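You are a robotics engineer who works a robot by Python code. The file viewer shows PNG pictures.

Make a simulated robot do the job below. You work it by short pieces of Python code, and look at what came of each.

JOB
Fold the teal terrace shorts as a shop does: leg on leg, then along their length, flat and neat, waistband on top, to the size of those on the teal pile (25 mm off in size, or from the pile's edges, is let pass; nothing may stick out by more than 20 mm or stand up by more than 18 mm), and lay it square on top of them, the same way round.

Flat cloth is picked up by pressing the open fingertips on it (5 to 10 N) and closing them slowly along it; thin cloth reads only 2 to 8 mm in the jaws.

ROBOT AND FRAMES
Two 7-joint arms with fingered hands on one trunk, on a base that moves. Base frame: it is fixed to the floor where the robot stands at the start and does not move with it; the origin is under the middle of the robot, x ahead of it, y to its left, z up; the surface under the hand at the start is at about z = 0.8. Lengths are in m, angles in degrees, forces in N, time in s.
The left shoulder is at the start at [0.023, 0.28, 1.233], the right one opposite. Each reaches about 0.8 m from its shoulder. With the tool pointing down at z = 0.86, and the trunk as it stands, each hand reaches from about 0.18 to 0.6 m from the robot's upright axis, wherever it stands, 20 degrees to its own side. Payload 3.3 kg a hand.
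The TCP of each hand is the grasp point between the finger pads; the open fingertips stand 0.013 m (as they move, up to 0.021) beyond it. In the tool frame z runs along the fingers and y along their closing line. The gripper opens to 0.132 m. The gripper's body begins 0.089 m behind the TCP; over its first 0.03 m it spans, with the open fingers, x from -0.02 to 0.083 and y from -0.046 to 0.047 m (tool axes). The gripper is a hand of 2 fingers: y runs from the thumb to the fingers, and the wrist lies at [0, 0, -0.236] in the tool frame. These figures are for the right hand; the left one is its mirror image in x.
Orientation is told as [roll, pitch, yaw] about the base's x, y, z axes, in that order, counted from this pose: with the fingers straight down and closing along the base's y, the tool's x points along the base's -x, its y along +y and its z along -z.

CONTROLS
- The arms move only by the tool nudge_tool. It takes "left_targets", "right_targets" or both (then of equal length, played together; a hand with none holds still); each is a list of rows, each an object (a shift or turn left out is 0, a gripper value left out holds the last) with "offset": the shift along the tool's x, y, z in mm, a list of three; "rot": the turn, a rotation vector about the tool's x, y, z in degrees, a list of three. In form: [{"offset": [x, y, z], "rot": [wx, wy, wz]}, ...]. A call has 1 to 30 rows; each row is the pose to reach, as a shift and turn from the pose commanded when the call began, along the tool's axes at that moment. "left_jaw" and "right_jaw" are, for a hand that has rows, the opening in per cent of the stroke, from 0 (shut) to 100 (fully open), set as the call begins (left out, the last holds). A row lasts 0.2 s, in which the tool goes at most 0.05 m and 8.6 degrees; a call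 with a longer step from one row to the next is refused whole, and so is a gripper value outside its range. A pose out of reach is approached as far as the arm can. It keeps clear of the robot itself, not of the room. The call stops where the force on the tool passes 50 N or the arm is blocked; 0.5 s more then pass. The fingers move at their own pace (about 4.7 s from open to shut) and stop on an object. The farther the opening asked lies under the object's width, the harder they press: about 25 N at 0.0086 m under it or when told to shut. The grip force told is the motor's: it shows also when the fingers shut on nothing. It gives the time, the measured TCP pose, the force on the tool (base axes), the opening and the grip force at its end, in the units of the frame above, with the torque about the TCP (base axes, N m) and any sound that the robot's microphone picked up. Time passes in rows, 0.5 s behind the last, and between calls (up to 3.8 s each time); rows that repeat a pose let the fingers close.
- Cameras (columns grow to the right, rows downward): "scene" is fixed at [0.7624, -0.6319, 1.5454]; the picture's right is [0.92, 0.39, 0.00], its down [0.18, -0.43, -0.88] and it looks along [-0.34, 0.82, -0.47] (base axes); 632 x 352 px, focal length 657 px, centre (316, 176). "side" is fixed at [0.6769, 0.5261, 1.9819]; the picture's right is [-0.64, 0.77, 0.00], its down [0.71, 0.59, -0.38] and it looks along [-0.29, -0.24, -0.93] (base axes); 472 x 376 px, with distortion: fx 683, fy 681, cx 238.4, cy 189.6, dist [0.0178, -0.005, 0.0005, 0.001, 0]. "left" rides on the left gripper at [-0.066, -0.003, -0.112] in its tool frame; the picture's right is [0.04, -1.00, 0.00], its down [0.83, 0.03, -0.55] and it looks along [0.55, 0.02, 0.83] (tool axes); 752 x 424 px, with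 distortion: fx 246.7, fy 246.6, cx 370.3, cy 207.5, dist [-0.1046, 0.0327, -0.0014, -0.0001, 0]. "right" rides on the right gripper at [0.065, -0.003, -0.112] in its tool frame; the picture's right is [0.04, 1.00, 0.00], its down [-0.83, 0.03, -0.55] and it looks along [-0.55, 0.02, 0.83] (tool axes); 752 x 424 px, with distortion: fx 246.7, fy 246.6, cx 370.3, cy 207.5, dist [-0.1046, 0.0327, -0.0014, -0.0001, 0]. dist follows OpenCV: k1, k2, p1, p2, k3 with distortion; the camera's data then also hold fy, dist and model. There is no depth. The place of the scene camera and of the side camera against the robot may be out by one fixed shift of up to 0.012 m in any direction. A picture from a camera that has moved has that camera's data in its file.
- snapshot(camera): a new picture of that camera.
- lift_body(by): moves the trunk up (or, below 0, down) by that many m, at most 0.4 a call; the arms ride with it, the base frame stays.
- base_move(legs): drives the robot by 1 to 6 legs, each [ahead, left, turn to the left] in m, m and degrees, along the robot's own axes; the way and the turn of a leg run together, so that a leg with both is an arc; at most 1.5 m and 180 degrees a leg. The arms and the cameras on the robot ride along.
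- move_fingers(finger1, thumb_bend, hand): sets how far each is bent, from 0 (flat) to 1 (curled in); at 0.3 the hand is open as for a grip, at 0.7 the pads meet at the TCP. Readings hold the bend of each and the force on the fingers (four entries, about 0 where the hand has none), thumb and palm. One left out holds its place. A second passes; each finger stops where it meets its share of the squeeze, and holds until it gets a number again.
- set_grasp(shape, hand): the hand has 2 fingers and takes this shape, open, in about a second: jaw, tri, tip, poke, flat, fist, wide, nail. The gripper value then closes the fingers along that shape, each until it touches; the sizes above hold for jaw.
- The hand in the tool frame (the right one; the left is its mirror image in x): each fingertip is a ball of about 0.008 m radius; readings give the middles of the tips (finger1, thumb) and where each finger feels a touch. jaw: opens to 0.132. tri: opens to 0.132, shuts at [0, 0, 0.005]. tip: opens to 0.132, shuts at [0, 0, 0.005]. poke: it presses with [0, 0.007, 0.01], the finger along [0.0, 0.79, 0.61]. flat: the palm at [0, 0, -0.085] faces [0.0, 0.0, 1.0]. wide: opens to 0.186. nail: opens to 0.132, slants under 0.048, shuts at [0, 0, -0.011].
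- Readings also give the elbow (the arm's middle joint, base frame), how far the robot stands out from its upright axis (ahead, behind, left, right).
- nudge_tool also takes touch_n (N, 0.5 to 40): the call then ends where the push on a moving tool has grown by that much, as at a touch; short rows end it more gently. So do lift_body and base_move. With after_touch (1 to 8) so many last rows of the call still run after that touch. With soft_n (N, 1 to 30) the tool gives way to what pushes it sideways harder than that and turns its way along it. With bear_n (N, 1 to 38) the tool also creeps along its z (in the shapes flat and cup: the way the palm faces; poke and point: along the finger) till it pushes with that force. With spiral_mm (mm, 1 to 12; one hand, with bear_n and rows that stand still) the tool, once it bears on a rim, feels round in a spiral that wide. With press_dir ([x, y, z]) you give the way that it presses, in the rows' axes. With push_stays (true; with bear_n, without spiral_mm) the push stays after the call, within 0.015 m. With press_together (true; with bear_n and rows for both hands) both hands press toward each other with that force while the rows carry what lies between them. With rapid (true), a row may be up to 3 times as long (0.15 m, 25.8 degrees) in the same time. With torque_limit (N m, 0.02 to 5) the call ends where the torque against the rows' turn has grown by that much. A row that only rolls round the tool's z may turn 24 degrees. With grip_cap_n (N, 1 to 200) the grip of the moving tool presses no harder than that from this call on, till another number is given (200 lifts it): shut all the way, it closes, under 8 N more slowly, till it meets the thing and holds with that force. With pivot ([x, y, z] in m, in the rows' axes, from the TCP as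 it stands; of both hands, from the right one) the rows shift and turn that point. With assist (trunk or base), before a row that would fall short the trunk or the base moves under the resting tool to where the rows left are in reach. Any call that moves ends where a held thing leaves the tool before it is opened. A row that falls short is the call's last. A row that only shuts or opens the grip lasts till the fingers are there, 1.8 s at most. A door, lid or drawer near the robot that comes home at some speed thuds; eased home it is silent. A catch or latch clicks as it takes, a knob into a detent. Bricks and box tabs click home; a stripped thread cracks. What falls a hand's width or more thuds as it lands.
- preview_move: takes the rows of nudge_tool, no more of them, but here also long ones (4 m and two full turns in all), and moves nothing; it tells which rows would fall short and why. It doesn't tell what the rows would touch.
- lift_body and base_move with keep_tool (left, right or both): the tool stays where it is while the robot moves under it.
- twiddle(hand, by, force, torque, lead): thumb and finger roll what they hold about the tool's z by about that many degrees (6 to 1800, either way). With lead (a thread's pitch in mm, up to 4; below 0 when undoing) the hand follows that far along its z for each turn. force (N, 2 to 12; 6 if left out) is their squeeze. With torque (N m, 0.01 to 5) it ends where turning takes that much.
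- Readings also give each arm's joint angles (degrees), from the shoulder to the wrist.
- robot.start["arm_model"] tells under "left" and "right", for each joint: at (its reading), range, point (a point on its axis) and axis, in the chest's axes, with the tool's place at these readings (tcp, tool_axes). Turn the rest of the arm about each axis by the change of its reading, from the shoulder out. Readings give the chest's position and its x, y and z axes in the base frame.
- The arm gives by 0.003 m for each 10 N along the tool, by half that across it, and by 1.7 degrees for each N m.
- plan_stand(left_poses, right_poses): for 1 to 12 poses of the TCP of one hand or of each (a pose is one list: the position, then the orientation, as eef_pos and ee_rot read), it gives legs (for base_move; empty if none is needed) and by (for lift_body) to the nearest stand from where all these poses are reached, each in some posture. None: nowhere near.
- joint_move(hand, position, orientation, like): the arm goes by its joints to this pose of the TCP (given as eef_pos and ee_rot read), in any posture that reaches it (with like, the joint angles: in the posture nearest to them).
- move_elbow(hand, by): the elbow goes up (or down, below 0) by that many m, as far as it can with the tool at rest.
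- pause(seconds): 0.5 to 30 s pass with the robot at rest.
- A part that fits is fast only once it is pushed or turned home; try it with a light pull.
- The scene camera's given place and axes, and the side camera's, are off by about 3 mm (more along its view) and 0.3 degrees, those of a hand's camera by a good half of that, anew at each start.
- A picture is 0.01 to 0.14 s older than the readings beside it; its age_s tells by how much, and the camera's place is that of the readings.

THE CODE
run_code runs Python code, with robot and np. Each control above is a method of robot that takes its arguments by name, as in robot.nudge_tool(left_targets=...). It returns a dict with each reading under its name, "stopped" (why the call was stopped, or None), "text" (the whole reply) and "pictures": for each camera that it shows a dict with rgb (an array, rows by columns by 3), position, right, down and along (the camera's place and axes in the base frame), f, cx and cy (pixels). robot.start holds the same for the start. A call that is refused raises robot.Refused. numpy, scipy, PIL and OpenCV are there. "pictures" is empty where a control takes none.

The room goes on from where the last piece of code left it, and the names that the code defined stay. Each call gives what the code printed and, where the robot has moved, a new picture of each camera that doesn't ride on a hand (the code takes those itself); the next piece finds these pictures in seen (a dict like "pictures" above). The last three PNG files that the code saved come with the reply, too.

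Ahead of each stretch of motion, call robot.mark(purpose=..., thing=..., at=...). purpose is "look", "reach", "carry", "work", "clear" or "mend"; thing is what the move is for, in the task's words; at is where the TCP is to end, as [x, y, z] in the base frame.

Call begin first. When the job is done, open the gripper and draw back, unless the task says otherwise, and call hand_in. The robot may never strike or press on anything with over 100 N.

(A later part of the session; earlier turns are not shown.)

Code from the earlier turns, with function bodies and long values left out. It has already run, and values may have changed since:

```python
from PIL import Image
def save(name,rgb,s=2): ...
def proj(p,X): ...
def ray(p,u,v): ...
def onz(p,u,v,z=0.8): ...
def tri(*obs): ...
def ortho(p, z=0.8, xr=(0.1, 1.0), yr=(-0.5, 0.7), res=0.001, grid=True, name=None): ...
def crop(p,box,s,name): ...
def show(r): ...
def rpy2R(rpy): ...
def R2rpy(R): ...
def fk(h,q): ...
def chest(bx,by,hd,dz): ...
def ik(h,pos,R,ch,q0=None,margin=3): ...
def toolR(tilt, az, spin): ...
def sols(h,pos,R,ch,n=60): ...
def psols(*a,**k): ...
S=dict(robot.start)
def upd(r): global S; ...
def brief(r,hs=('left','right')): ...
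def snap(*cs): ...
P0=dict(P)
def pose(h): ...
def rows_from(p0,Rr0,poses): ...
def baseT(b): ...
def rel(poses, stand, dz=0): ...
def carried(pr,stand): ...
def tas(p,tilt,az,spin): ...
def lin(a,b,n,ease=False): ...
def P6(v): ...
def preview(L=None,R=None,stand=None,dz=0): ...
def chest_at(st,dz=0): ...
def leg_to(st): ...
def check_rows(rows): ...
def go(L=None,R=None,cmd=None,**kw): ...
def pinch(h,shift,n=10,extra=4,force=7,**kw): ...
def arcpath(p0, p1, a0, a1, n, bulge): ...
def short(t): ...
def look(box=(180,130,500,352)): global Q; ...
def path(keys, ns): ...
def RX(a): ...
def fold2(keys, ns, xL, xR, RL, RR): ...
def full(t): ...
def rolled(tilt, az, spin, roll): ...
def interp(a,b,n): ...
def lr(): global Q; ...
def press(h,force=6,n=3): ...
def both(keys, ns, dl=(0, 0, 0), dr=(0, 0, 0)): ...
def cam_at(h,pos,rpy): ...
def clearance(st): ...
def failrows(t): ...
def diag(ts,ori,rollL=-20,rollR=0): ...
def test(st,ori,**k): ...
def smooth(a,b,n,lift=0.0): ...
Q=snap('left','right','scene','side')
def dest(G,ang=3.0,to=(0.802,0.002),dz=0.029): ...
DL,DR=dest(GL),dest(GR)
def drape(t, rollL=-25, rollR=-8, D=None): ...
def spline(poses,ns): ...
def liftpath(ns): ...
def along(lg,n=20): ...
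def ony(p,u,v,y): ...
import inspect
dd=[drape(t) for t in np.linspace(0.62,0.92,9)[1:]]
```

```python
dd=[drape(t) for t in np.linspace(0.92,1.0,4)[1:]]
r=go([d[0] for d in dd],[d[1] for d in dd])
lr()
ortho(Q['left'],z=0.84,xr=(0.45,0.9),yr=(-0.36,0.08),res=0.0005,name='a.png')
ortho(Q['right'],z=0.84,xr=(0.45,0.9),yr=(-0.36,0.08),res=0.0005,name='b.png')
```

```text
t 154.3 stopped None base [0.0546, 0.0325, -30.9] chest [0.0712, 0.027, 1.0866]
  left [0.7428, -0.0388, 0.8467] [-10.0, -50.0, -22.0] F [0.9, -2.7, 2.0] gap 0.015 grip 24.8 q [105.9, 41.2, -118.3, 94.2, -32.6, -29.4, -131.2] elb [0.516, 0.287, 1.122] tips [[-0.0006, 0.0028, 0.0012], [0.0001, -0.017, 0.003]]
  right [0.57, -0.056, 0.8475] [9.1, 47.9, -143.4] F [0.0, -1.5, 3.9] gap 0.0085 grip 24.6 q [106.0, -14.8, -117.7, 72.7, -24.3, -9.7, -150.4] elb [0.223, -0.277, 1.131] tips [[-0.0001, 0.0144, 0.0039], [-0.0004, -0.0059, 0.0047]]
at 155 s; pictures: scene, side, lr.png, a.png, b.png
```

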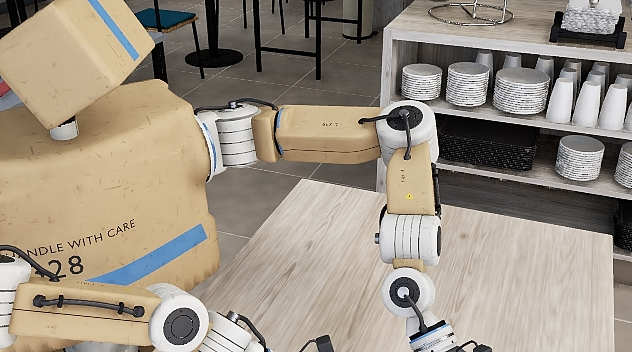

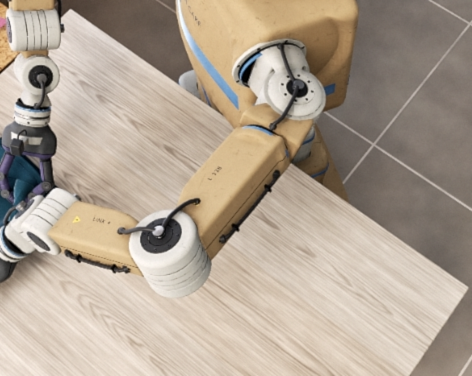

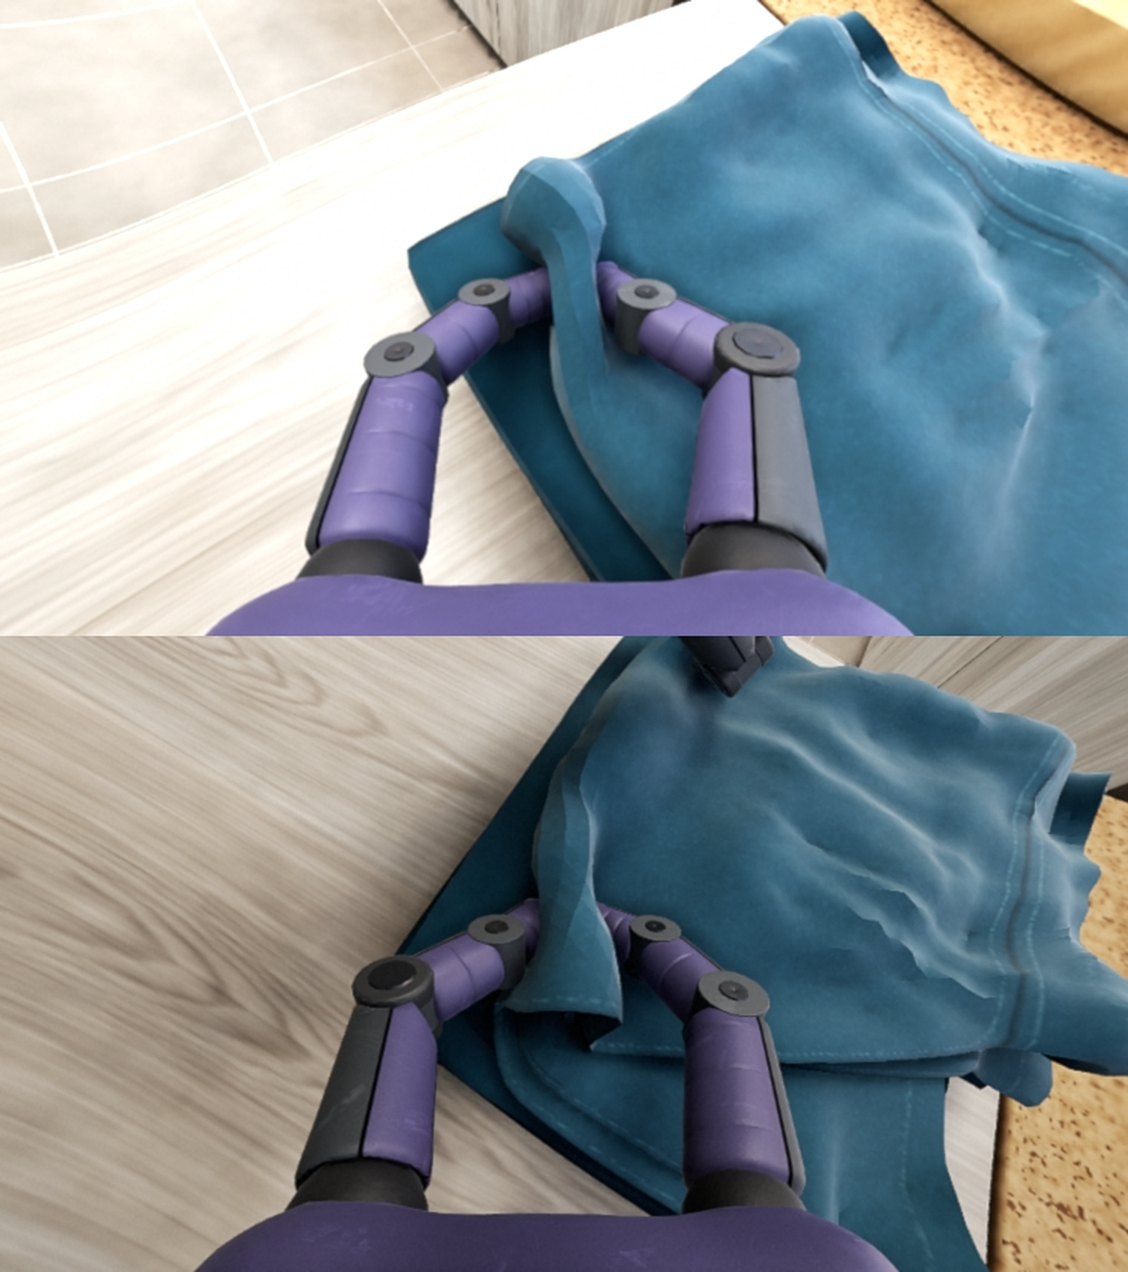

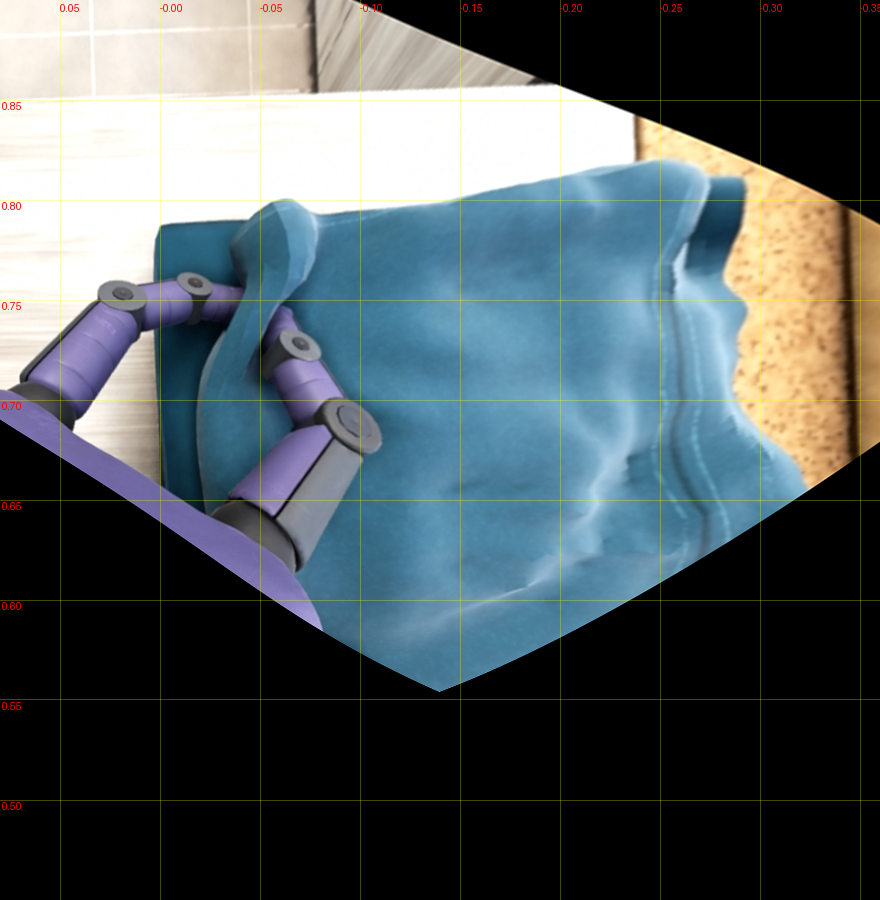

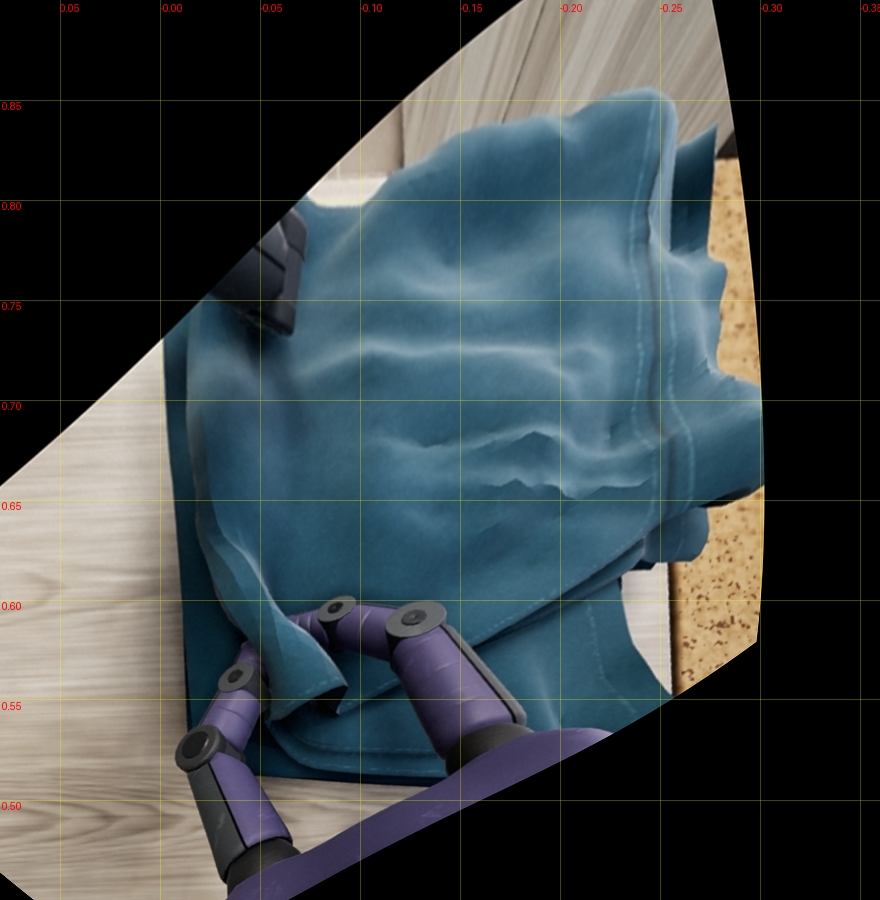

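```python
crop(Q['left'],(452,0,752,260),4,'a.png')
crop(Q['right'],(552,20,752,424),4,'b.png')
ortho(P0['right'],z=0.831,xr=(0.45,0.9),yr=(-0.36,0.08),res=0.0005,name='c.png')
```

```text
at 155 s; pictures: a.png, b.png, c.png
```

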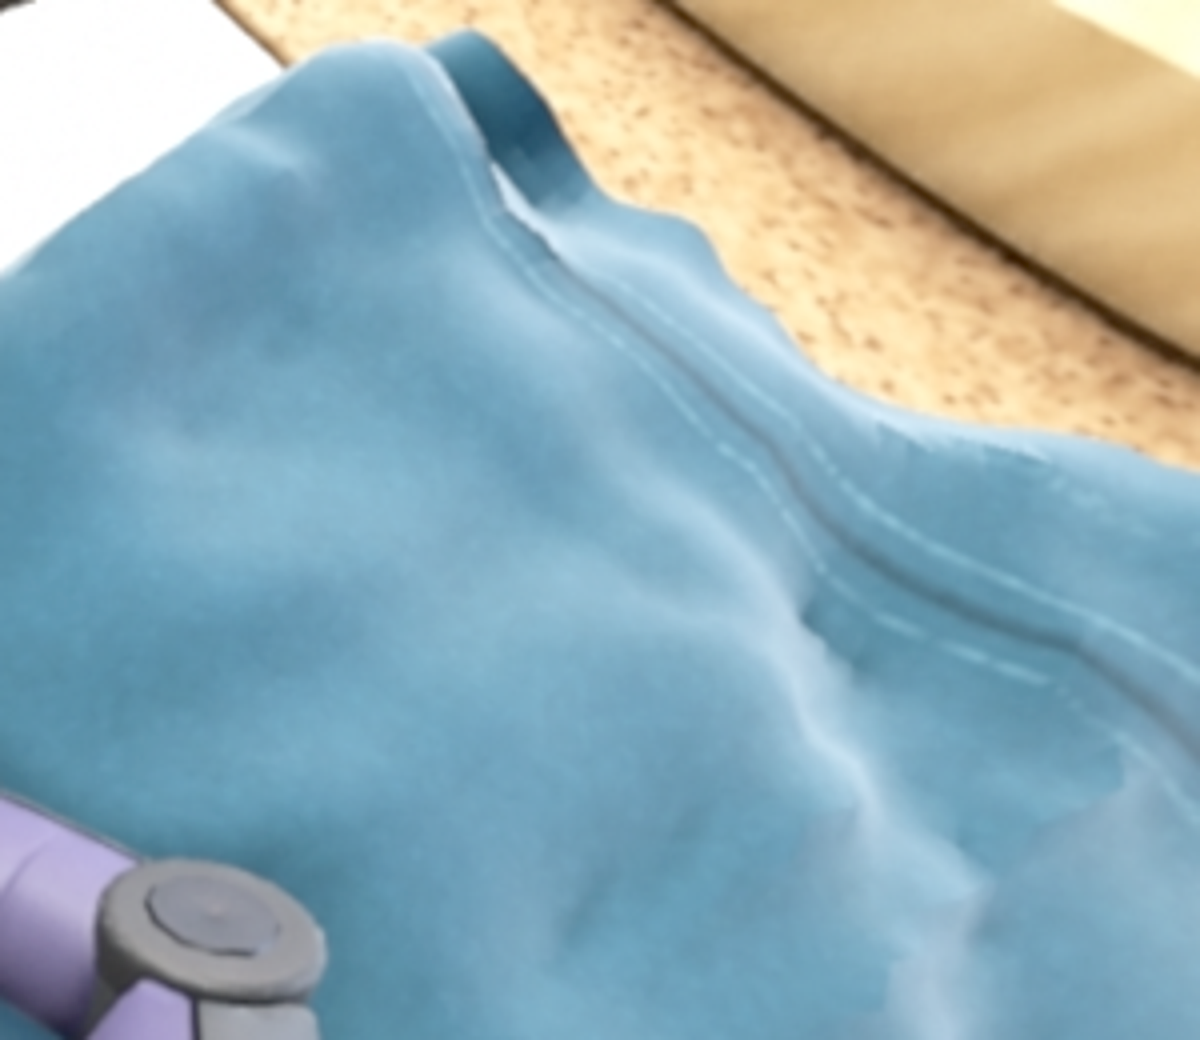

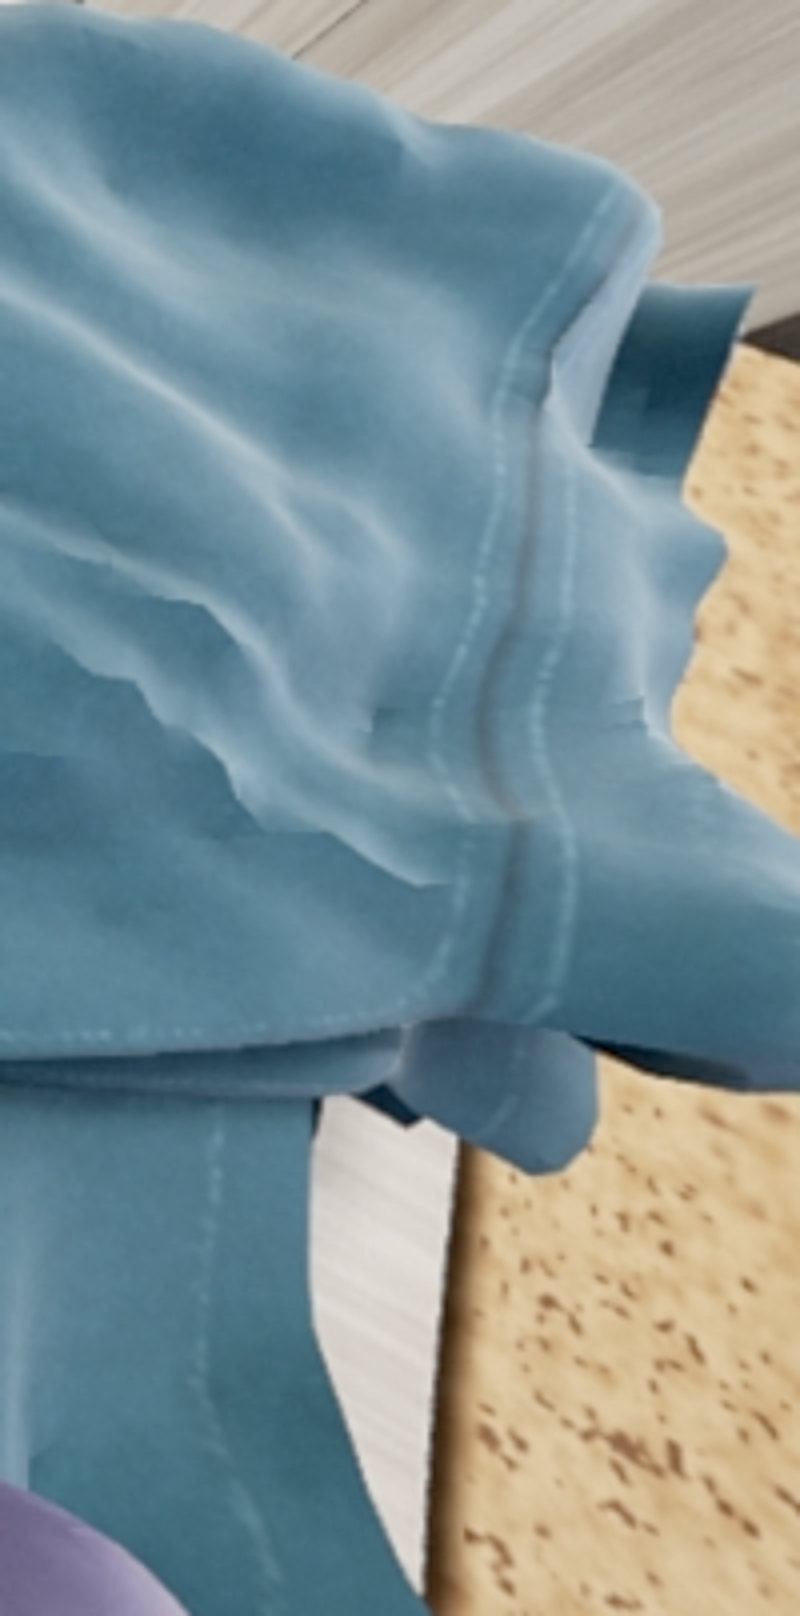

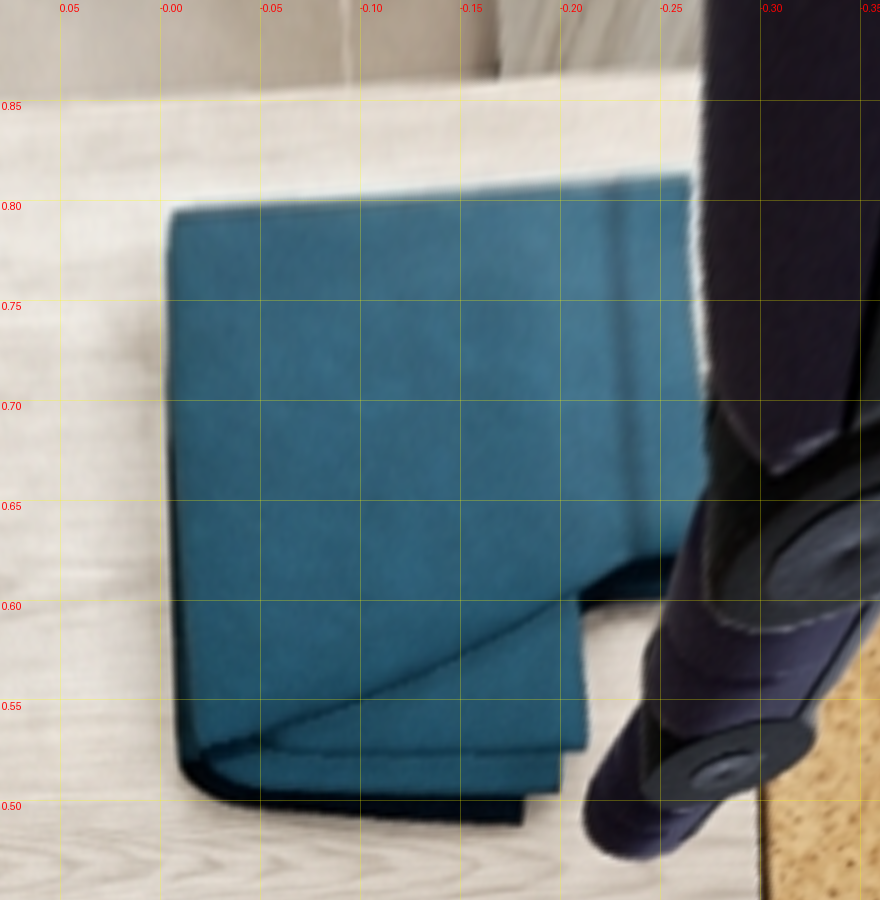

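```python
L_,R_=Q['left'],Q['right']
for n,a,b in (('far corner',(569.5,7.5),(740,92.5)),('seam far',(552,11),(707,65)),('bump',(625.75,55.5),(733,156)),('crease',(588,61),(689,120)),('seam kink',(720.75,161),(683,225)),('dip',(601,49),(723,143))):
    print(n,tri((L_,*a),(R_,*b)))
for n,b in (('hem in',(631,296)),('hem mid',(630,345)),('hem out',(658,423)),('pile corner',(654,302)),('lower wb',(690,312))):
    print(n,[np.round(onz(R_,*b,z),3) for z in (0.832,0.84,0.85)])
print(L_['position'],R_['position'])
Q100=Q
```

```text
far corner (array([ 0.7963, -0.2502,  0.8574]), [0.0006, 0.0006])
seam far (array([ 0.7918, -0.2136,  0.8658]), [0.0016, 0.0016])
bump (array([ 0.7416, -0.2603,  0.8541]), [0.0008, 0.0008])
crease (array([ 0.7509, -0.2237,  0.8561]), [0.0006, 0.0006])
seam kink (array([ 0.6554, -0.2228,  0.8633]), [0.0009, 0.0009])
dip (array([ 0.7577, -0.2598,  0.8489]), [0.0, 0.0])
hem in [array([ 0.615, -0.24 ,  0.832]), array([ 0.61, -0.23,  0.84]), array([ 0.604, -0.217,  0.85 ])]
hem mid [array([ 0.585, -0.246,  0.832]), array([ 0.582, -0.236,  0.84 ]), array([ 0.578, -0.222,  0.85 ])]
hem out [array([ 0.553, -0.268,  0.832]), array([ 0.551, -0.256,  0.84 ]), array([ 0.55 , -0.241,  0.85 ])]
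pile corner [array([ 0.621, -0.257,  0.832]), array([ 0.615, -0.246,  0.84 ]), array([ 0.609, -0.231,  0.85 ])]
lower wb [array([ 0.628, -0.281,  0.832]), array([ 0.623, -0.269,  0.84 ]), array([ 0.615, -0.253,  0.85 ])]
[ 0.7103 -0.007   0.9681] [ 0.5296 -0.062   0.9692]
at 155 s; pictures: none, as the robot has not moved
```

```python
(pl,RL),(pr,RR)=pose('left'),pose('right')
print(np.round(RL,2)); print(np.round(RR,2))
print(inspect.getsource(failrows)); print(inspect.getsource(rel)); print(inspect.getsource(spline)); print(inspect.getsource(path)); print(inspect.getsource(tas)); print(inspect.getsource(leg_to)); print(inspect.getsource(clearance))
yl=RL[:,1]*np.sign(RL[1,1]); yr=RR[:,1]*np.sign(RR[1,1]); print(yl,yr)
for dy in (0.02,0.04,0.06,0.08,0.1):
    L=[(pl+np.array([0,dy*s,0.004]),RL) for s in (0.5,1)]; R=[(pr+np.array([0,dy*s,0.004]),RR) for s in (0.5,1)]
    print(dy,preview(L,R)['text'][:400])
print(tas(RL),tas(RR))
```

```text
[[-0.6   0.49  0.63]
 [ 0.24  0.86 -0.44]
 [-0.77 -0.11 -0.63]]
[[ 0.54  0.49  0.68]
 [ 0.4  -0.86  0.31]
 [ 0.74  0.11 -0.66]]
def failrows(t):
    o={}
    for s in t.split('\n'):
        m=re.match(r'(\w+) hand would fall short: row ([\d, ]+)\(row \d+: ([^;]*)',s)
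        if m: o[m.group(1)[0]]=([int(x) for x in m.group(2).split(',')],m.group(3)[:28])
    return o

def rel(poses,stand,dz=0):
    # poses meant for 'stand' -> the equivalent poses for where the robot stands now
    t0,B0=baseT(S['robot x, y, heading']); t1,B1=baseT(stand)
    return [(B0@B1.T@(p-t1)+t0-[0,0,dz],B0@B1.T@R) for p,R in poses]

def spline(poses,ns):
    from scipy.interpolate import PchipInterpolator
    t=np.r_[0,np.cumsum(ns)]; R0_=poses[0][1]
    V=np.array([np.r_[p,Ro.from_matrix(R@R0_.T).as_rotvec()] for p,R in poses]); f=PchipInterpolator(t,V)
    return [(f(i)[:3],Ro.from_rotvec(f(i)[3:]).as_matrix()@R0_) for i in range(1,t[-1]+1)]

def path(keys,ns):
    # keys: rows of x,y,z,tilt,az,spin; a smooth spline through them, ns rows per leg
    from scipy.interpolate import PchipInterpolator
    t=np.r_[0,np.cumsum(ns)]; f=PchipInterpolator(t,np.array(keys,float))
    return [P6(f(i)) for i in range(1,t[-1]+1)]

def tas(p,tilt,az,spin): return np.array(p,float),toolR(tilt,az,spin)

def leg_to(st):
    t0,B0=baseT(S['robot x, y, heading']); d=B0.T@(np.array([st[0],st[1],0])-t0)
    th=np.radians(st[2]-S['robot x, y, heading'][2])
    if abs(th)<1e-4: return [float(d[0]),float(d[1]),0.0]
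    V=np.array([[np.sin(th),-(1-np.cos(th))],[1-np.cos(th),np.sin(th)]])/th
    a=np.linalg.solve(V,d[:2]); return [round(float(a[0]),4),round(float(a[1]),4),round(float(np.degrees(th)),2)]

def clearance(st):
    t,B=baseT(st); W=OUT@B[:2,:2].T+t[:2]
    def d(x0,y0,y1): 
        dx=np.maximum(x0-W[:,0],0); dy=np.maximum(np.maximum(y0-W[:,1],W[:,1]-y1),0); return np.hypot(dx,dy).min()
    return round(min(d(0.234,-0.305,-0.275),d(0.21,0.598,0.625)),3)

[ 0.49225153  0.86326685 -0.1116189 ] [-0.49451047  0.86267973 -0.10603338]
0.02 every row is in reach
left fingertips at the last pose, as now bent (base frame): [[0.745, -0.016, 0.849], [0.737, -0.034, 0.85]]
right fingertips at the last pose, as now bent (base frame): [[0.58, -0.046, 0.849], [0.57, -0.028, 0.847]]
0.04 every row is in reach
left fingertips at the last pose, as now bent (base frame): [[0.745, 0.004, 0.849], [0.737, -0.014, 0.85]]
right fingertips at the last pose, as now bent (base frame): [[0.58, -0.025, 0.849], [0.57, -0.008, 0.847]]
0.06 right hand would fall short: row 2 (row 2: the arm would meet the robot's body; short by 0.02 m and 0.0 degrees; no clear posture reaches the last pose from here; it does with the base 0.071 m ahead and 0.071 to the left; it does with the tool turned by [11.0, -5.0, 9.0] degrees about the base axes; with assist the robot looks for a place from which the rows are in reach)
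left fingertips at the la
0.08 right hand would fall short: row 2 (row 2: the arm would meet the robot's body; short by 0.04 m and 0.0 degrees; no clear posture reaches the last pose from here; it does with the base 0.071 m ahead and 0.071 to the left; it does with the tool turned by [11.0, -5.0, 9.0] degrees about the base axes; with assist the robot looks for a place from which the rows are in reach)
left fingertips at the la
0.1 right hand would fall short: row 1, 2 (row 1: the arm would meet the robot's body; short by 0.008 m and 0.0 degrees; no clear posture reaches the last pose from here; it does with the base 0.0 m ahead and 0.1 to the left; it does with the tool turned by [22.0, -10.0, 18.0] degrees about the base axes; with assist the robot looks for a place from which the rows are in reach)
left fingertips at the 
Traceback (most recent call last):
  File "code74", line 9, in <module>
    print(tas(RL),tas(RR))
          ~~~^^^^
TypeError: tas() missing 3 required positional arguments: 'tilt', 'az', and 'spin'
at 155 s; pictures: scene, side
```

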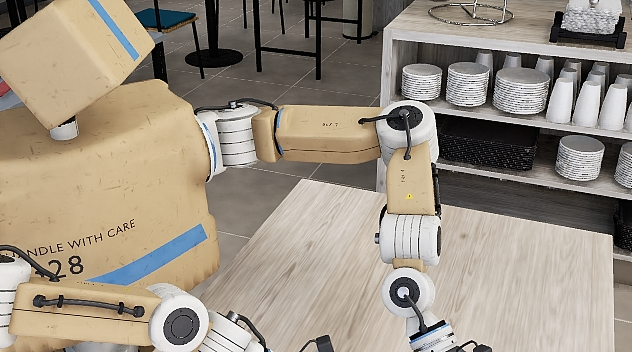

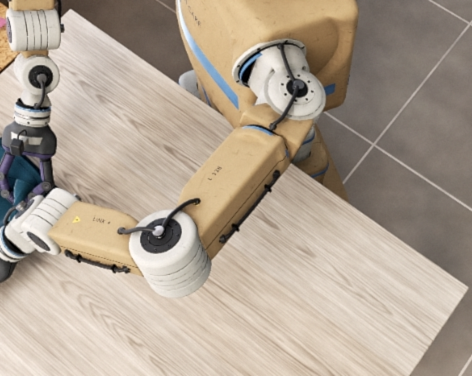

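```python
dl=0.021*yl-0.008*RL[:,2]+np.array([0,0,0.002]); dr=0.023*yr-0.008*RR[:,2]+np.array([0,0,0.002])
print(dl,dr)
L=[(pl+dl*s,RL) for s in np.linspace(0,1,9)[1:]]; R=[(pr+dr*s,RR) for s in np.linspace(0,1,9)[1:]]
t=preview(L,R)['text']; print(t[:200])
if 'every row' in t:
    robot.mark(purpose='clear',thing='teal terrace shorts',at=[float(v) for v in L[-1][0]])
    r=go(L,R,left_jaw=45,right_jaw=45)
    lr()
    ortho(Q['left'],z=0.845,xr=(0.45,0.9),yr=(-0.36,0.08),res=0.0005,name='a.png')
    ortho(Q['right'],z=0.845,xr=(0.45,0.9),yr=(-0.36,0.08),res=0.0005,name='b.png')
```

```text
[0.00526189 0.02167748 0.00472018] [-0.01683351  0.01736288  0.00485714]
every row is in reach
left fingertips at the last pose, as now bent (base frame): [[0.75, -0.014, 0.849], [0.742, -0.032, 0.85]]
right fingertips at the last pose, as now bent (base frame): [[0.563, -
t 157.4 stopped None base [0.0546, 0.0325, -30.9] chest [0.0716, 0.0278, 1.0865]
  left [0.7479, -0.0161, 0.851] [-9.7, -49.9, -22.3] F [0.1, -0.1, 0.3] gap 0.0603 grip 0.0 q [107.2, 45.2, -118.8, 96.1, -32.2, -28.2, -133.6] elb [0.513, 0.308, 1.124] tips [[0.0003, 0.0382, 0.005], [-0.0001, -0.0392, 0.0051]]
  right [0.5531, -0.0374, 0.8515] [8.9, 47.9, -143.5] F [0.9, 0.2, 2.2] gap 0.06 grip 0.0 q [107.4, -15.2, -116.1, 77.7, -26.4, -13.4, -147.4] elb [0.223, -0.274, 1.138] tips [[-0.0001, 0.0384, 0.0047], [0.0, -0.0382, 0.0049]]
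at 157 s; pictures: scene, side, lr.png, a.png, b.png
```

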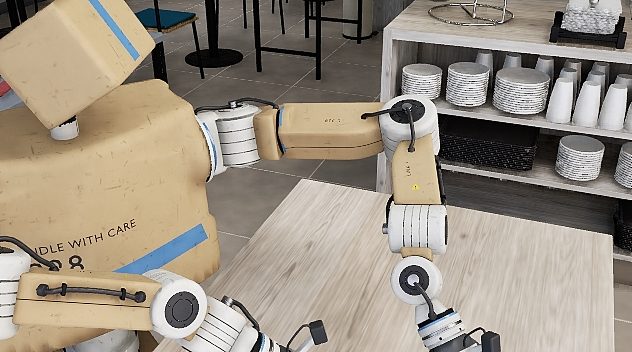

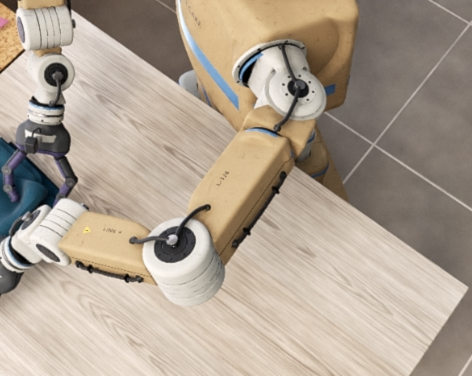

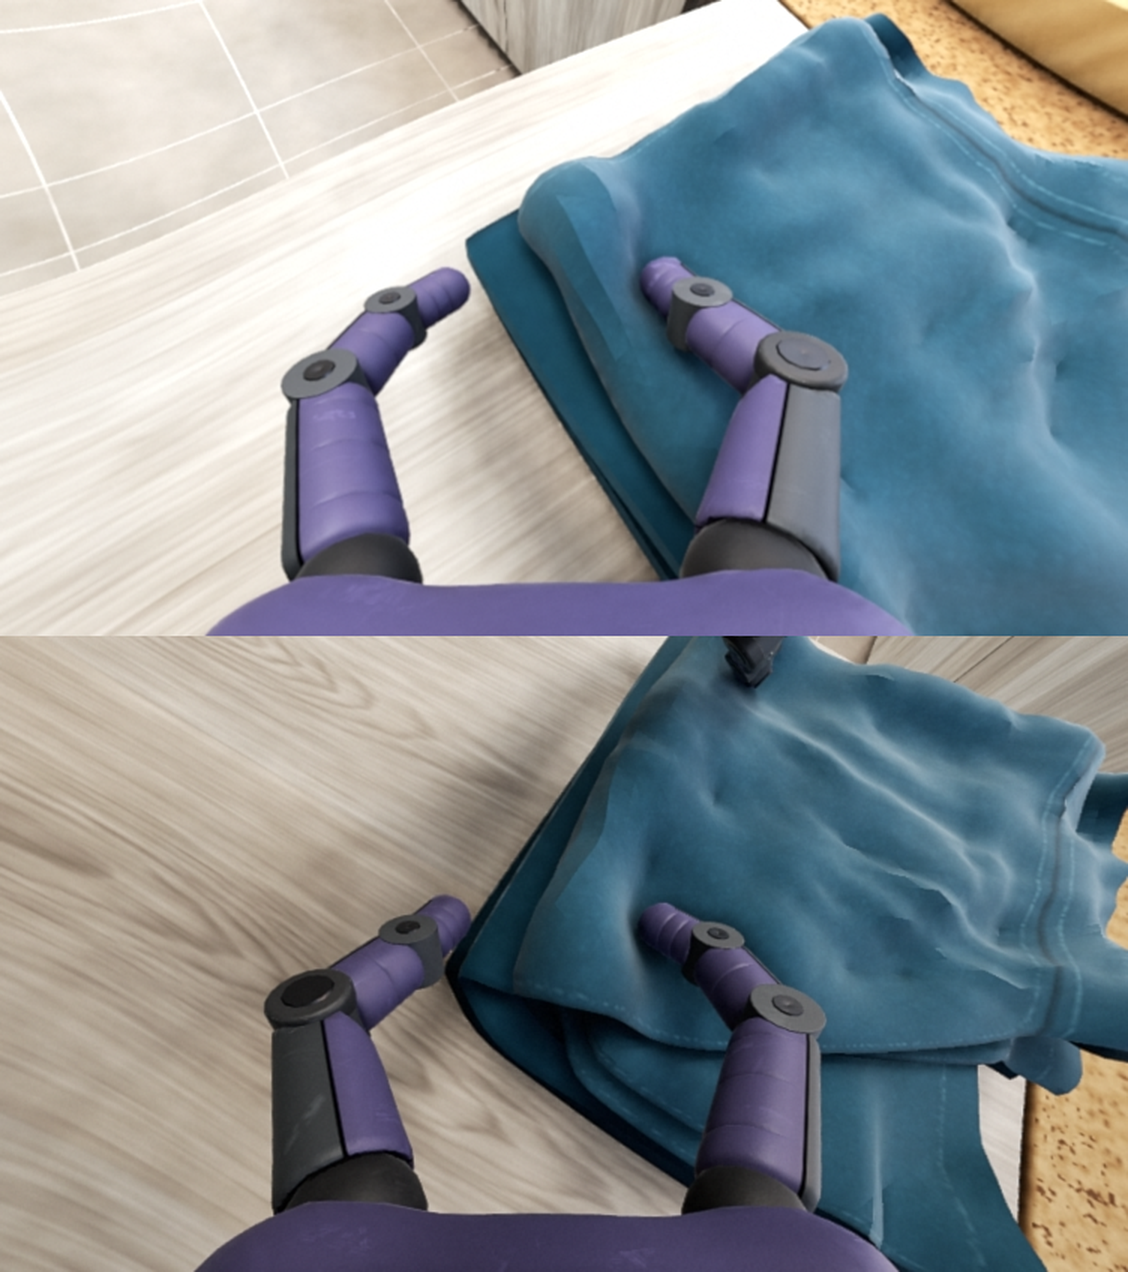

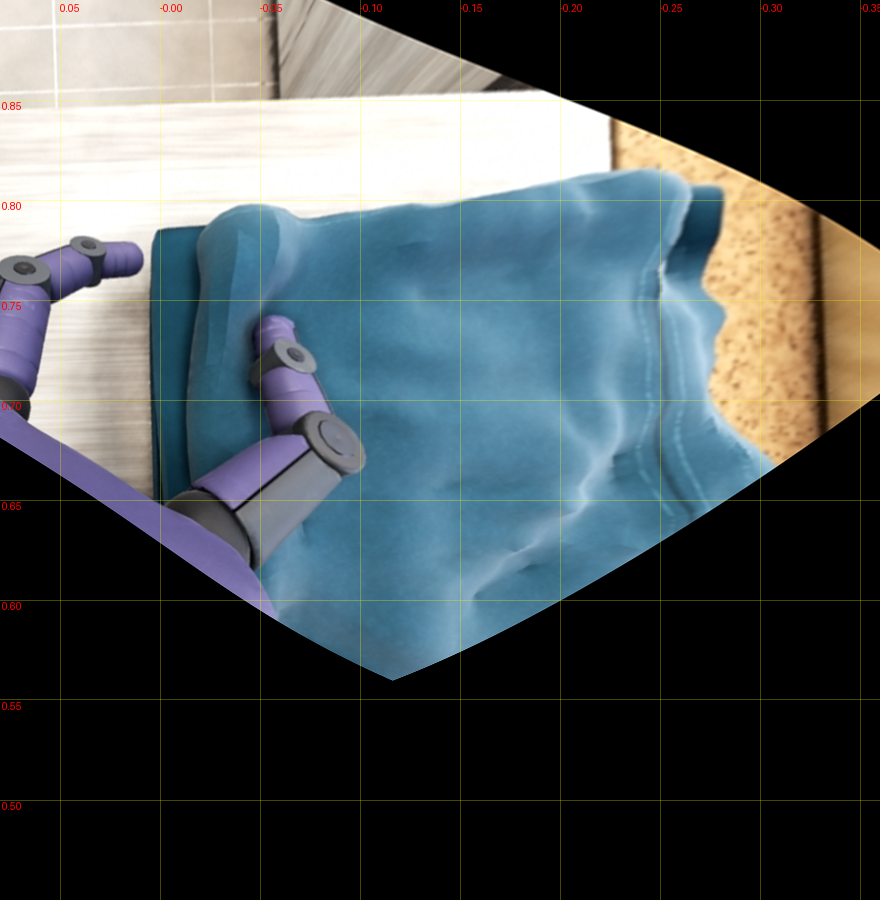

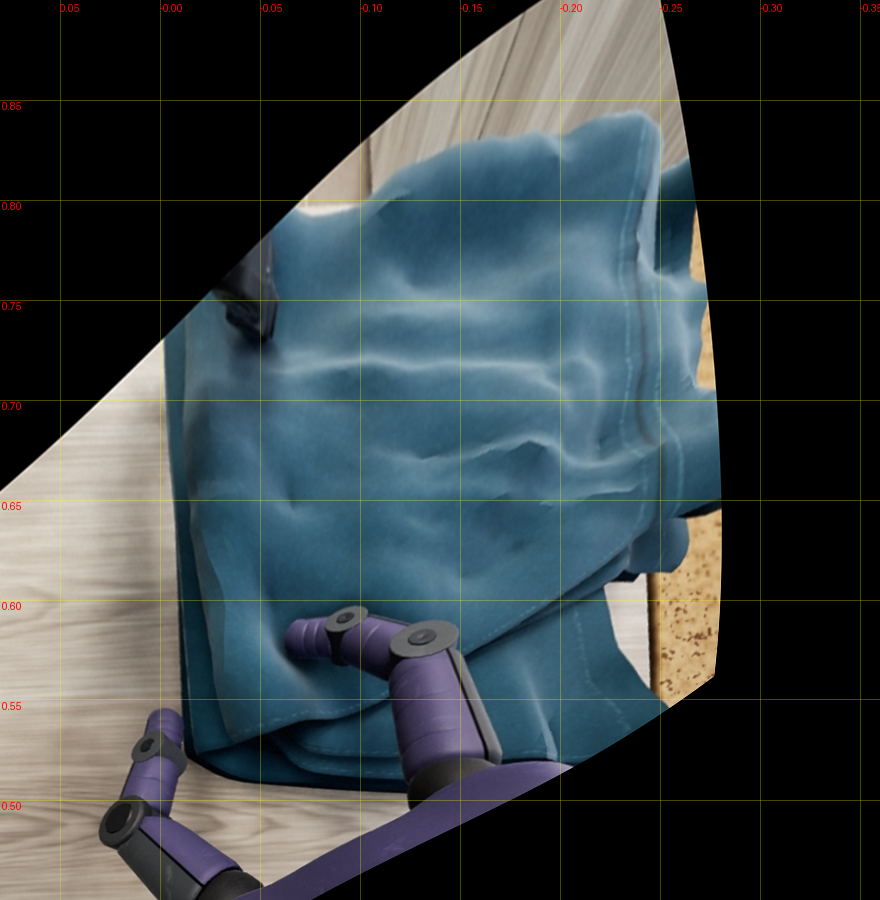

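```python
(pl,RL),(pr,RR)=pose('left'),pose('right')
def angs(R):
    z=R[:,2]; tilt=np.degrees(np.arccos(-z[2])); az=np.degrees(np.arctan2(z[1],z[0]))
    M=toolR(tilt,az,0).T@R; return round(tilt,1),round(az,1),round(np.degrees(np.arctan2(M[1,0],M[0,0])),1)
print(angs(RL),angs(RR),angs(toolR(40,10,20)))
for azr in (20,5,-10):
  for tl in (50,):
    L=spline([(pl,RL),(pl+[0,0.014,0.012],RL),(pl+[-0.005,0.008,0.045],RL),(np.array([0.71,-0.10,0.93]),toolR(tl,-45,0))],[2,2,6])
    R=spline([(pr,RR),(pr+[0,0.012,0.012],RR),(pr+[-0.003,0.004,0.045],RR),(np.array([0.555,-0.235,0.93]),toolR(tl,azr,180))],[2,2,6])
    t=preview(L,R)['text']; print(azr,tl,t[:300])
print(S)
```

```text
.7624, -0.6319,  1.5454]), 'right': array([0.9229, 0.385 , 0.    ]), 'down': array([ 0.1801, -0.4317, -0.8838]), 'along': array([-0.3403,  0.8157, -0.4678]), 'f': 656.8, 'cx': 316.0, 'cy': 176.0, 'age_s': 0.073, 'rgb': array([[[228, 228, 229],
        [230, 230, 231],
        [232, 232, 233],
        ...,
        [ 76,  74,  71],
        [103, 102, 101],
        [165, 163, 163]],

       [[230, 230, 231],
        [231, 231, 232],
        [232, 232, 232],
        ...,
        [ 81,  78,  75],
        [ 74,  73,  73],
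        [100, 100, 100]],

       [[231, 231, 232],
        [231, 232, 232],
        [232, 233, 232],
        ...,
        [ 85,  82,  80],
        [ 89,  88,  89],
        [105, 105, 108]],

       ...,

       [[110, 105, 104],
        [116, 107, 102],
        [120, 106,  94],
        ...,
        [172, 162, 149],
        [173, 163, 150],
        [172, 162, 149]],

       [[ 78,  97, 128],
        [ 93, 106, 131],
        [102, 108, 124],
        ...,
        [171, 161, 148],
        [172, 162, 149],
        [172, 161, 149]],

       [[ 48,  84, 136],
        [ 58,  92, 142],
        [ 70, 101, 148],
        ...,
        [171, 162, 149],
        [173, 163, 151],
        [173, 160, 150]]], shape=(352, 632, 3), dtype=uint8)}, 'right': {'position': array([2.8200e-01, 4.0000e-04, 1.2068e+00]), 'right': array([-0.0446,  0.9989, -0.0106]), 'down': array([0.8298, 0.0429, 0.5564]), 'along': array([ 0.5563,  0.016 , -0.8308]), 'f': 246.7, 'cx': 370.3, 'cy': 207.5, 'fy': 246.6, 'dist': array([-1.046e-01,  3.270e-02, -1.400e-03, -1.000e-04,  0.000e+00]), 'model': 'radial', 'age_s': 0.028, 'rgb': array([[[ 80,  79,  71],
        [ 82,  79,  72],
        [ 83,  78,  73],
        ...,
        [208, 198, 185],
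        [207, 197, 185],
        [209, 198, 186]],

       [[ 81,  77,  71],
        [ 83,  79,  72],
        [ 84,  80,  74],
        ...,
        [207, 198, 184],
        [207, 197, 185],
        [207, 197, 185]],

       [[ 84,  79,  73],
        [ 84,  80,  74],
        [ 83,  79,  73],
        ...,
        [203, 193, 180],
        [203, 193, 181],
        [203, 193, 181]],

       ...,

       [[ 57,  93,  90],
        [ 57,  92,  90],
        [ 61,  95,  93],
        ...,
        [ 70, 131, 156],
        [ 71, 132, 157],
        [ 70, 133, 156]],

       [[ 57,  92,  91],
        [ 60,  95,  93],
        [ 61,  96,  94],
        ...,
        [ 69, 131, 157],
        [ 69, 131, 157],
        [ 70, 131, 157]],

       [[ 59,  95,  92],
        [ 61,  97,  93],
        [ 60,  96,  93],
        ...,
        [ 71, 132, 158],
        [ 71, 132, 158],
        [ 72, 132, 158]]], shape=(424, 752, 3), dtype=uint8)}, 'left': {'position': array([0.3772, 0.4335, 1.2357]), 'right': array([-3.950e-02, -9.992e-01,  9.000e-04]), 'down': array([-0.8322,  0.0334,  0.5535]), 'along': array([-0.5531,  0.0211, -0.8329]), 'f': 246.7, 'cx': 370.3, 'cy': 207.5, 'fy': 246.6, 'dist': array([-1.046e-01,  3.270e-02, -1.400e-03, -1.000e-04,  0.000e+00]), 'model': 'radial', 'age_s': 0.039, 'rgb': array([[[176, 170, 164],
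        [178, 173, 167],
        [178, 173, 166],
        ...,
        [229, 222, 216],
        [228, 222, 216],
        [228, 222, 216]],

       [[170, 164, 158],
        [175, 169, 163],
        [178, 173, 166],
        ...,
        [227, 222, 215],
        [229, 223, 216],
        [228, 222, 216]],

       [[165, 158, 152],
        [169, 162, 156],
        [175, 169, 162],
        ...,
        [228, 223, 216],
        [230, 223, 217],
        [229, 222, 217]],

       ...,

       [[ 19,  17,  15],
        [ 19,  17,  14],
        [ 20,  17,  14],
        ...,
        [191, 170, 129],
        [191, 170, 129],
        [191, 169, 128]],

       [[ 30,  28,  25],
        [ 32,  30,  26],
        [ 36,  33,  28],
        ...,
        [190, 169, 128],
        [190, 169, 128],
        [191, 169, 128]],

       [[ 48,  45,  41],
        [ 54,  50,  45],
        [ 59,  54,  49],
        ...,
        [190, 169, 128],
        [189, 168, 127],
        [190, 169, 127]]], shape=(424, 752, 3), dtype=uint8)}, 'side': {'position': array([0.6769, 0.5261, 1.9819]), 'right': array([-0.6417,  0.767 ,  0.    ]), 'down': array([ 0.7102,  0.5943, -0.3774]), 'along': array([-0.2894, -0.2422, -0.9261]), 'f': 683.0, 'cx': 238.4, 'cy': 189.6, 'fy': 681.0, 'dist': array([ 0.0178, -0.005 ,  0.0005,  0.001 ,  0.    ]), 'model': 'radial', 'age_s': 0.067, 'rgb': array([[[ 64,  49,  38],
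        [ 66,  52,  41],
        [ 66,  52,  41],
        ...,
        [188, 161, 122],
        [188, 161, 122],
        [187, 159, 122]],

       [[ 70,  48,  32],
        [ 66,  47,  32],
        [ 66,  49,  36],
        ...,
        [188, 159, 120],
        [190, 163, 123],
        [192, 165, 125]],

       [[115,  83,  56],
        [ 87,  60,  36],
        [ 70,  48,  30],
        ...,
        [188, 159, 120],
        [193, 165, 126],
        [195, 168, 129]],

       ...,

       [[240, 230, 219],
        [243, 232, 221],
        [243, 232, 221],
        ...,
        [162, 146, 132],
        [163, 146, 133],
        [163, 148, 134]],

       [[243, 233, 222],
        [241, 230, 220],
        [241, 230, 220],
        ...,
        [162, 146, 132],
        [163, 147, 133],
        [164, 148, 134]],

       [[244, 234, 224],
        [242, 231, 221],
        [237, 227, 215],
        ...,
        [164, 148, 134],
        [165, 150, 136],
        [166, 150, 137]]], shape=(376, 472, 3), dtype=uint8)}}, 'arm_model': {'left': {'at': [-11.07, 135.66, 20.26, 110.96, -73.45, 41.75, -139.26], 'range': [[-66.0, 170.0], [-23.0, 147.0], [-147.0, 147.0], [2.0, 144.0], [-84.0, 84.0], [-115.0, 115.0], [-172.0, 172.0]], 'point': [[0.0163, 0.2116, 0.0014], [0.0163, 0.2776, 0.0015], [0.0281, 0.3385, 0.063], [0.083, 0.4737, 0.2081], [0.2656, 0.3944, 0.1885], [0.2975, 0.4303, 0.1365], [0.2987, 0.4306, 0.0816]], 'axis': [[0.0, -1.0, -0.0021], [0.982, 0.0004, -0.1891], [-0.1352, -0.6975, -0.7038], [0.216, 0.6724, -0.7079], [-0.4722, -0.5627, -0.6786], [-0.7576, 0.6525, -0.0139], [-0.0217, -0.004, 0.9998]], 'slides': [False, False, False, False, False, False, False], 'tcp': [0.3026, 0.4313, -0.0998], 'tool_axes': [[-0.9998, -0.0002, -0.0217], [-0.0003, 1.0, 0.004], [0.0217, 0.004, -0.9998]]},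 'right': {'at': [131.92, -12.39, -106.45, 79.39, -72.46, 43.49, 92.47], 'range': [[-66.0, 170.0], [-23.0, 147.0], [-147.0, 147.0], [2.0, 144.0], [-84.0, 84.0], [-115.0, 115.0], [-172.0, 172.0]], 'point': [[0.0163, -0.2168, 0.0005], [0.0163, -0.2828, 0.0003], [0.0796, -0.2642, 0.0575], [0.2284, -0.1942, 0.1813], [0.282, -0.0029, 0.1578], [0.332, -0.001, 0.1078], [0.3336, -0.0013, 0.0528]], 'axis': [[0.0, -1.0, -0.0021], [0.6703, 0.0016, -0.7421], [0.7248, 0.2133, 0.6551], [-0.688, 0.2751, 0.6716], [0.7056, 0.037, 0.7076], [-0.0454, 0.9989, -0.0071], [0.0275, -0.0058, -0.9996]], 'slides': [False, False, False, False, False, False, False], 'tcp': [0.3385, -0.0023, -0.1284], 'tool_axes': [[-0.9996, -0.0024, -0.0274], [-0.0023, 1.0, -0.0059], [0.0275, -0.0058, -0.9996]]}}, "left joints allow a turn about the tool's z of": [50.0, -360.0], "right joints allow a turn about the tool's z of": [200.0, -10.0], 'stopped in row 12 (right hand)': "the force on the tool changed by as much as was asked; the commanded pose now lies on the row's line, as far along as the tool got", 'left_mean force': [0.69, -0.24, 7.24], 'right_mean force': [2.0, 1.53, 7.36], 'stopped in row 11 (left hand)': "the force on the tool changed by as much as was asked; the commanded pose now lies on the row's line, as far along as the tool got", 'right_touch': [None, [-0.0057, -0.0411, 0.014]], 'stopped in row 15 (right hand)': "the force on the tool changed by as much as was asked; the commanded pose now lies on the row's line, as far along as the tool got", 'left_touch': [[0.0049, 0.0383, 0.0146], None], 'stopped in row 14 (right hand)': "the force on the tool changed by as much as was asked; the commanded pose now lies on the row's line, as far along as the tool got"}
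at 157 s; pictures: scene, side
```

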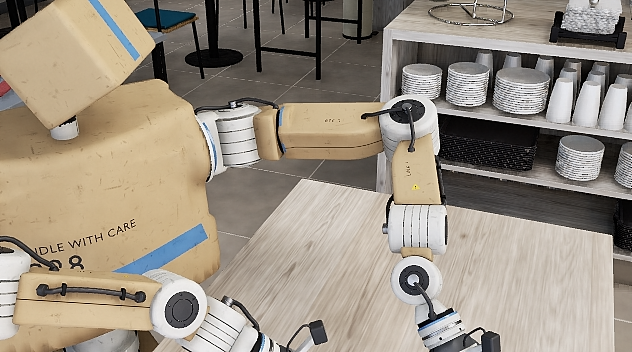

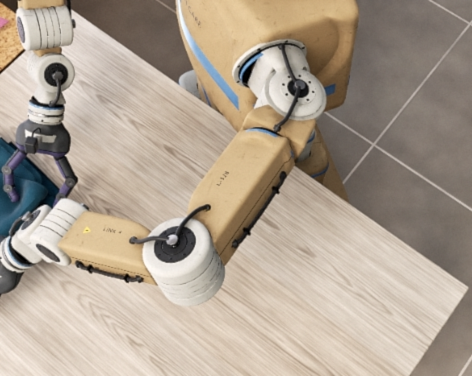

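```python
print(angs(RL),angs(RR),angs(toolR(40,10,20)))
for azr in (20,5,-10):
    L=spline([(pl,RL),(pl+[0,0.014,0.012],RL),(pl+[-0.005,0.008,0.045],RL),(np.array([0.71,-0.10,0.93]),toolR(50,-45,0))],[2,2,6])
    R=spline([(pr,RR),(pr+[0,0.012,0.012],RR),(pr+[-0.003,0.004,0.045],RR),(np.array([0.555,-0.235,0.93]),toolR(50,azr,180))],[2,2,6])
    t=preview(L,R)['text']; print(azr,t[:200])
```

```text
(np.float64(50.6), np.float64(-34.9), np.float64(-8.1)) (np.float64(48.5), np.float64(24.6), np.float64(172.0)) (np.float64(40.0), np.float64(10.0), np.float64(-20.0))
20 every row is in reach
left fingertips at the last pose, as now bent (base frame): [[0.74, -0.076, 0.926], [0.686, -0.13, 0.926]]
right fingertips at the last pose, as now bent (base frame): [[0.572, -
5 every row is in reach
left fingertips at the last pose, as now bent (base frame): [[0.74, -0.076, 0.926], [0.686, -0.13, 0.926]]
right fingertips at the last pose, as now bent (base frame): [[0.563, -
-10 every row is in reach
left fingertips at the last pose, as now bent (base frame): [[0.74, -0.076, 0.926], [0.686, -0.13, 0.926]]
right fingertips at the last pose, as now bent (base frame): [[0.553, -
at 157 s; pictures: scene, side
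```

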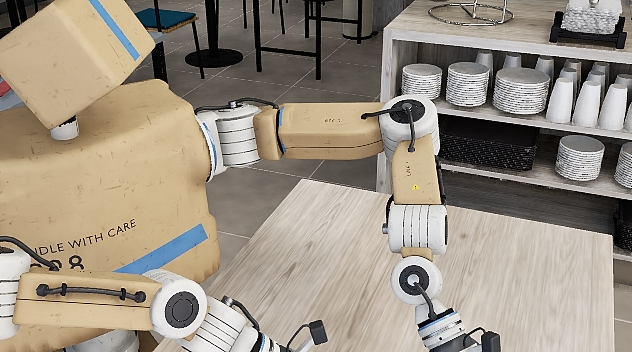

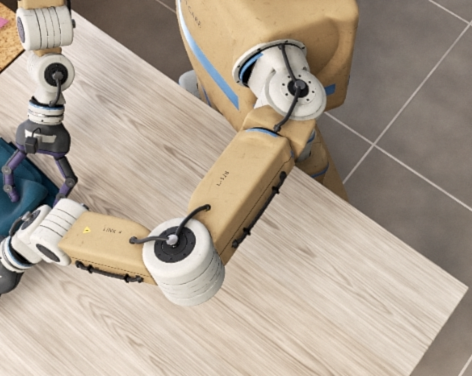

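```python
L=spline([(pl,RL),(pl+[0,0.014,0.012],RL),(pl+[-0.005,0.008,0.045],RL),(np.array([0.70,-0.11,0.93]),toolR(50,-45,0))],[2,2,6])
R=spline([(pr,RR),(pr+[0,0.012,0.012],RR),(pr+[-0.003,0.004,0.045],RR),(np.array([0.555,-0.235,0.92]),toolR(50,8,180))],[2,2,6])
robot.mark(purpose='reach',thing='waistband of the teal terrace shorts',at=[0.555,-0.235,0.92])
r=go(L,R)
lr(); Q1=Q
ortho(Q['left'],z=0.85,xr=(0.45,0.9),yr=(-0.36,0.08),res=0.0005,name='a.png')
ortho(Q['right'],z=0.85,xr=(0.45,0.9),yr=(-0.36,0.08),res=0.0005,name='b.png')
```

```text
Traceback (most recent call last):
  File "code78", line 5, in <module>
    r=go(L,R)
  File "code16", line 6, in go
    m=check_rows(rows); assert m[0]<=50 and (m[1]<=8.6 or kw.get('rapid')),(h,m)
                               ^^^^^^^^^^^^^^^^^^^^^^^^^^^^^^^^^^^^^^^^^^^
AssertionError: ('right', array([52.9,  6.3]))
at 157 s; pictures: none, as the robot has not moved
```

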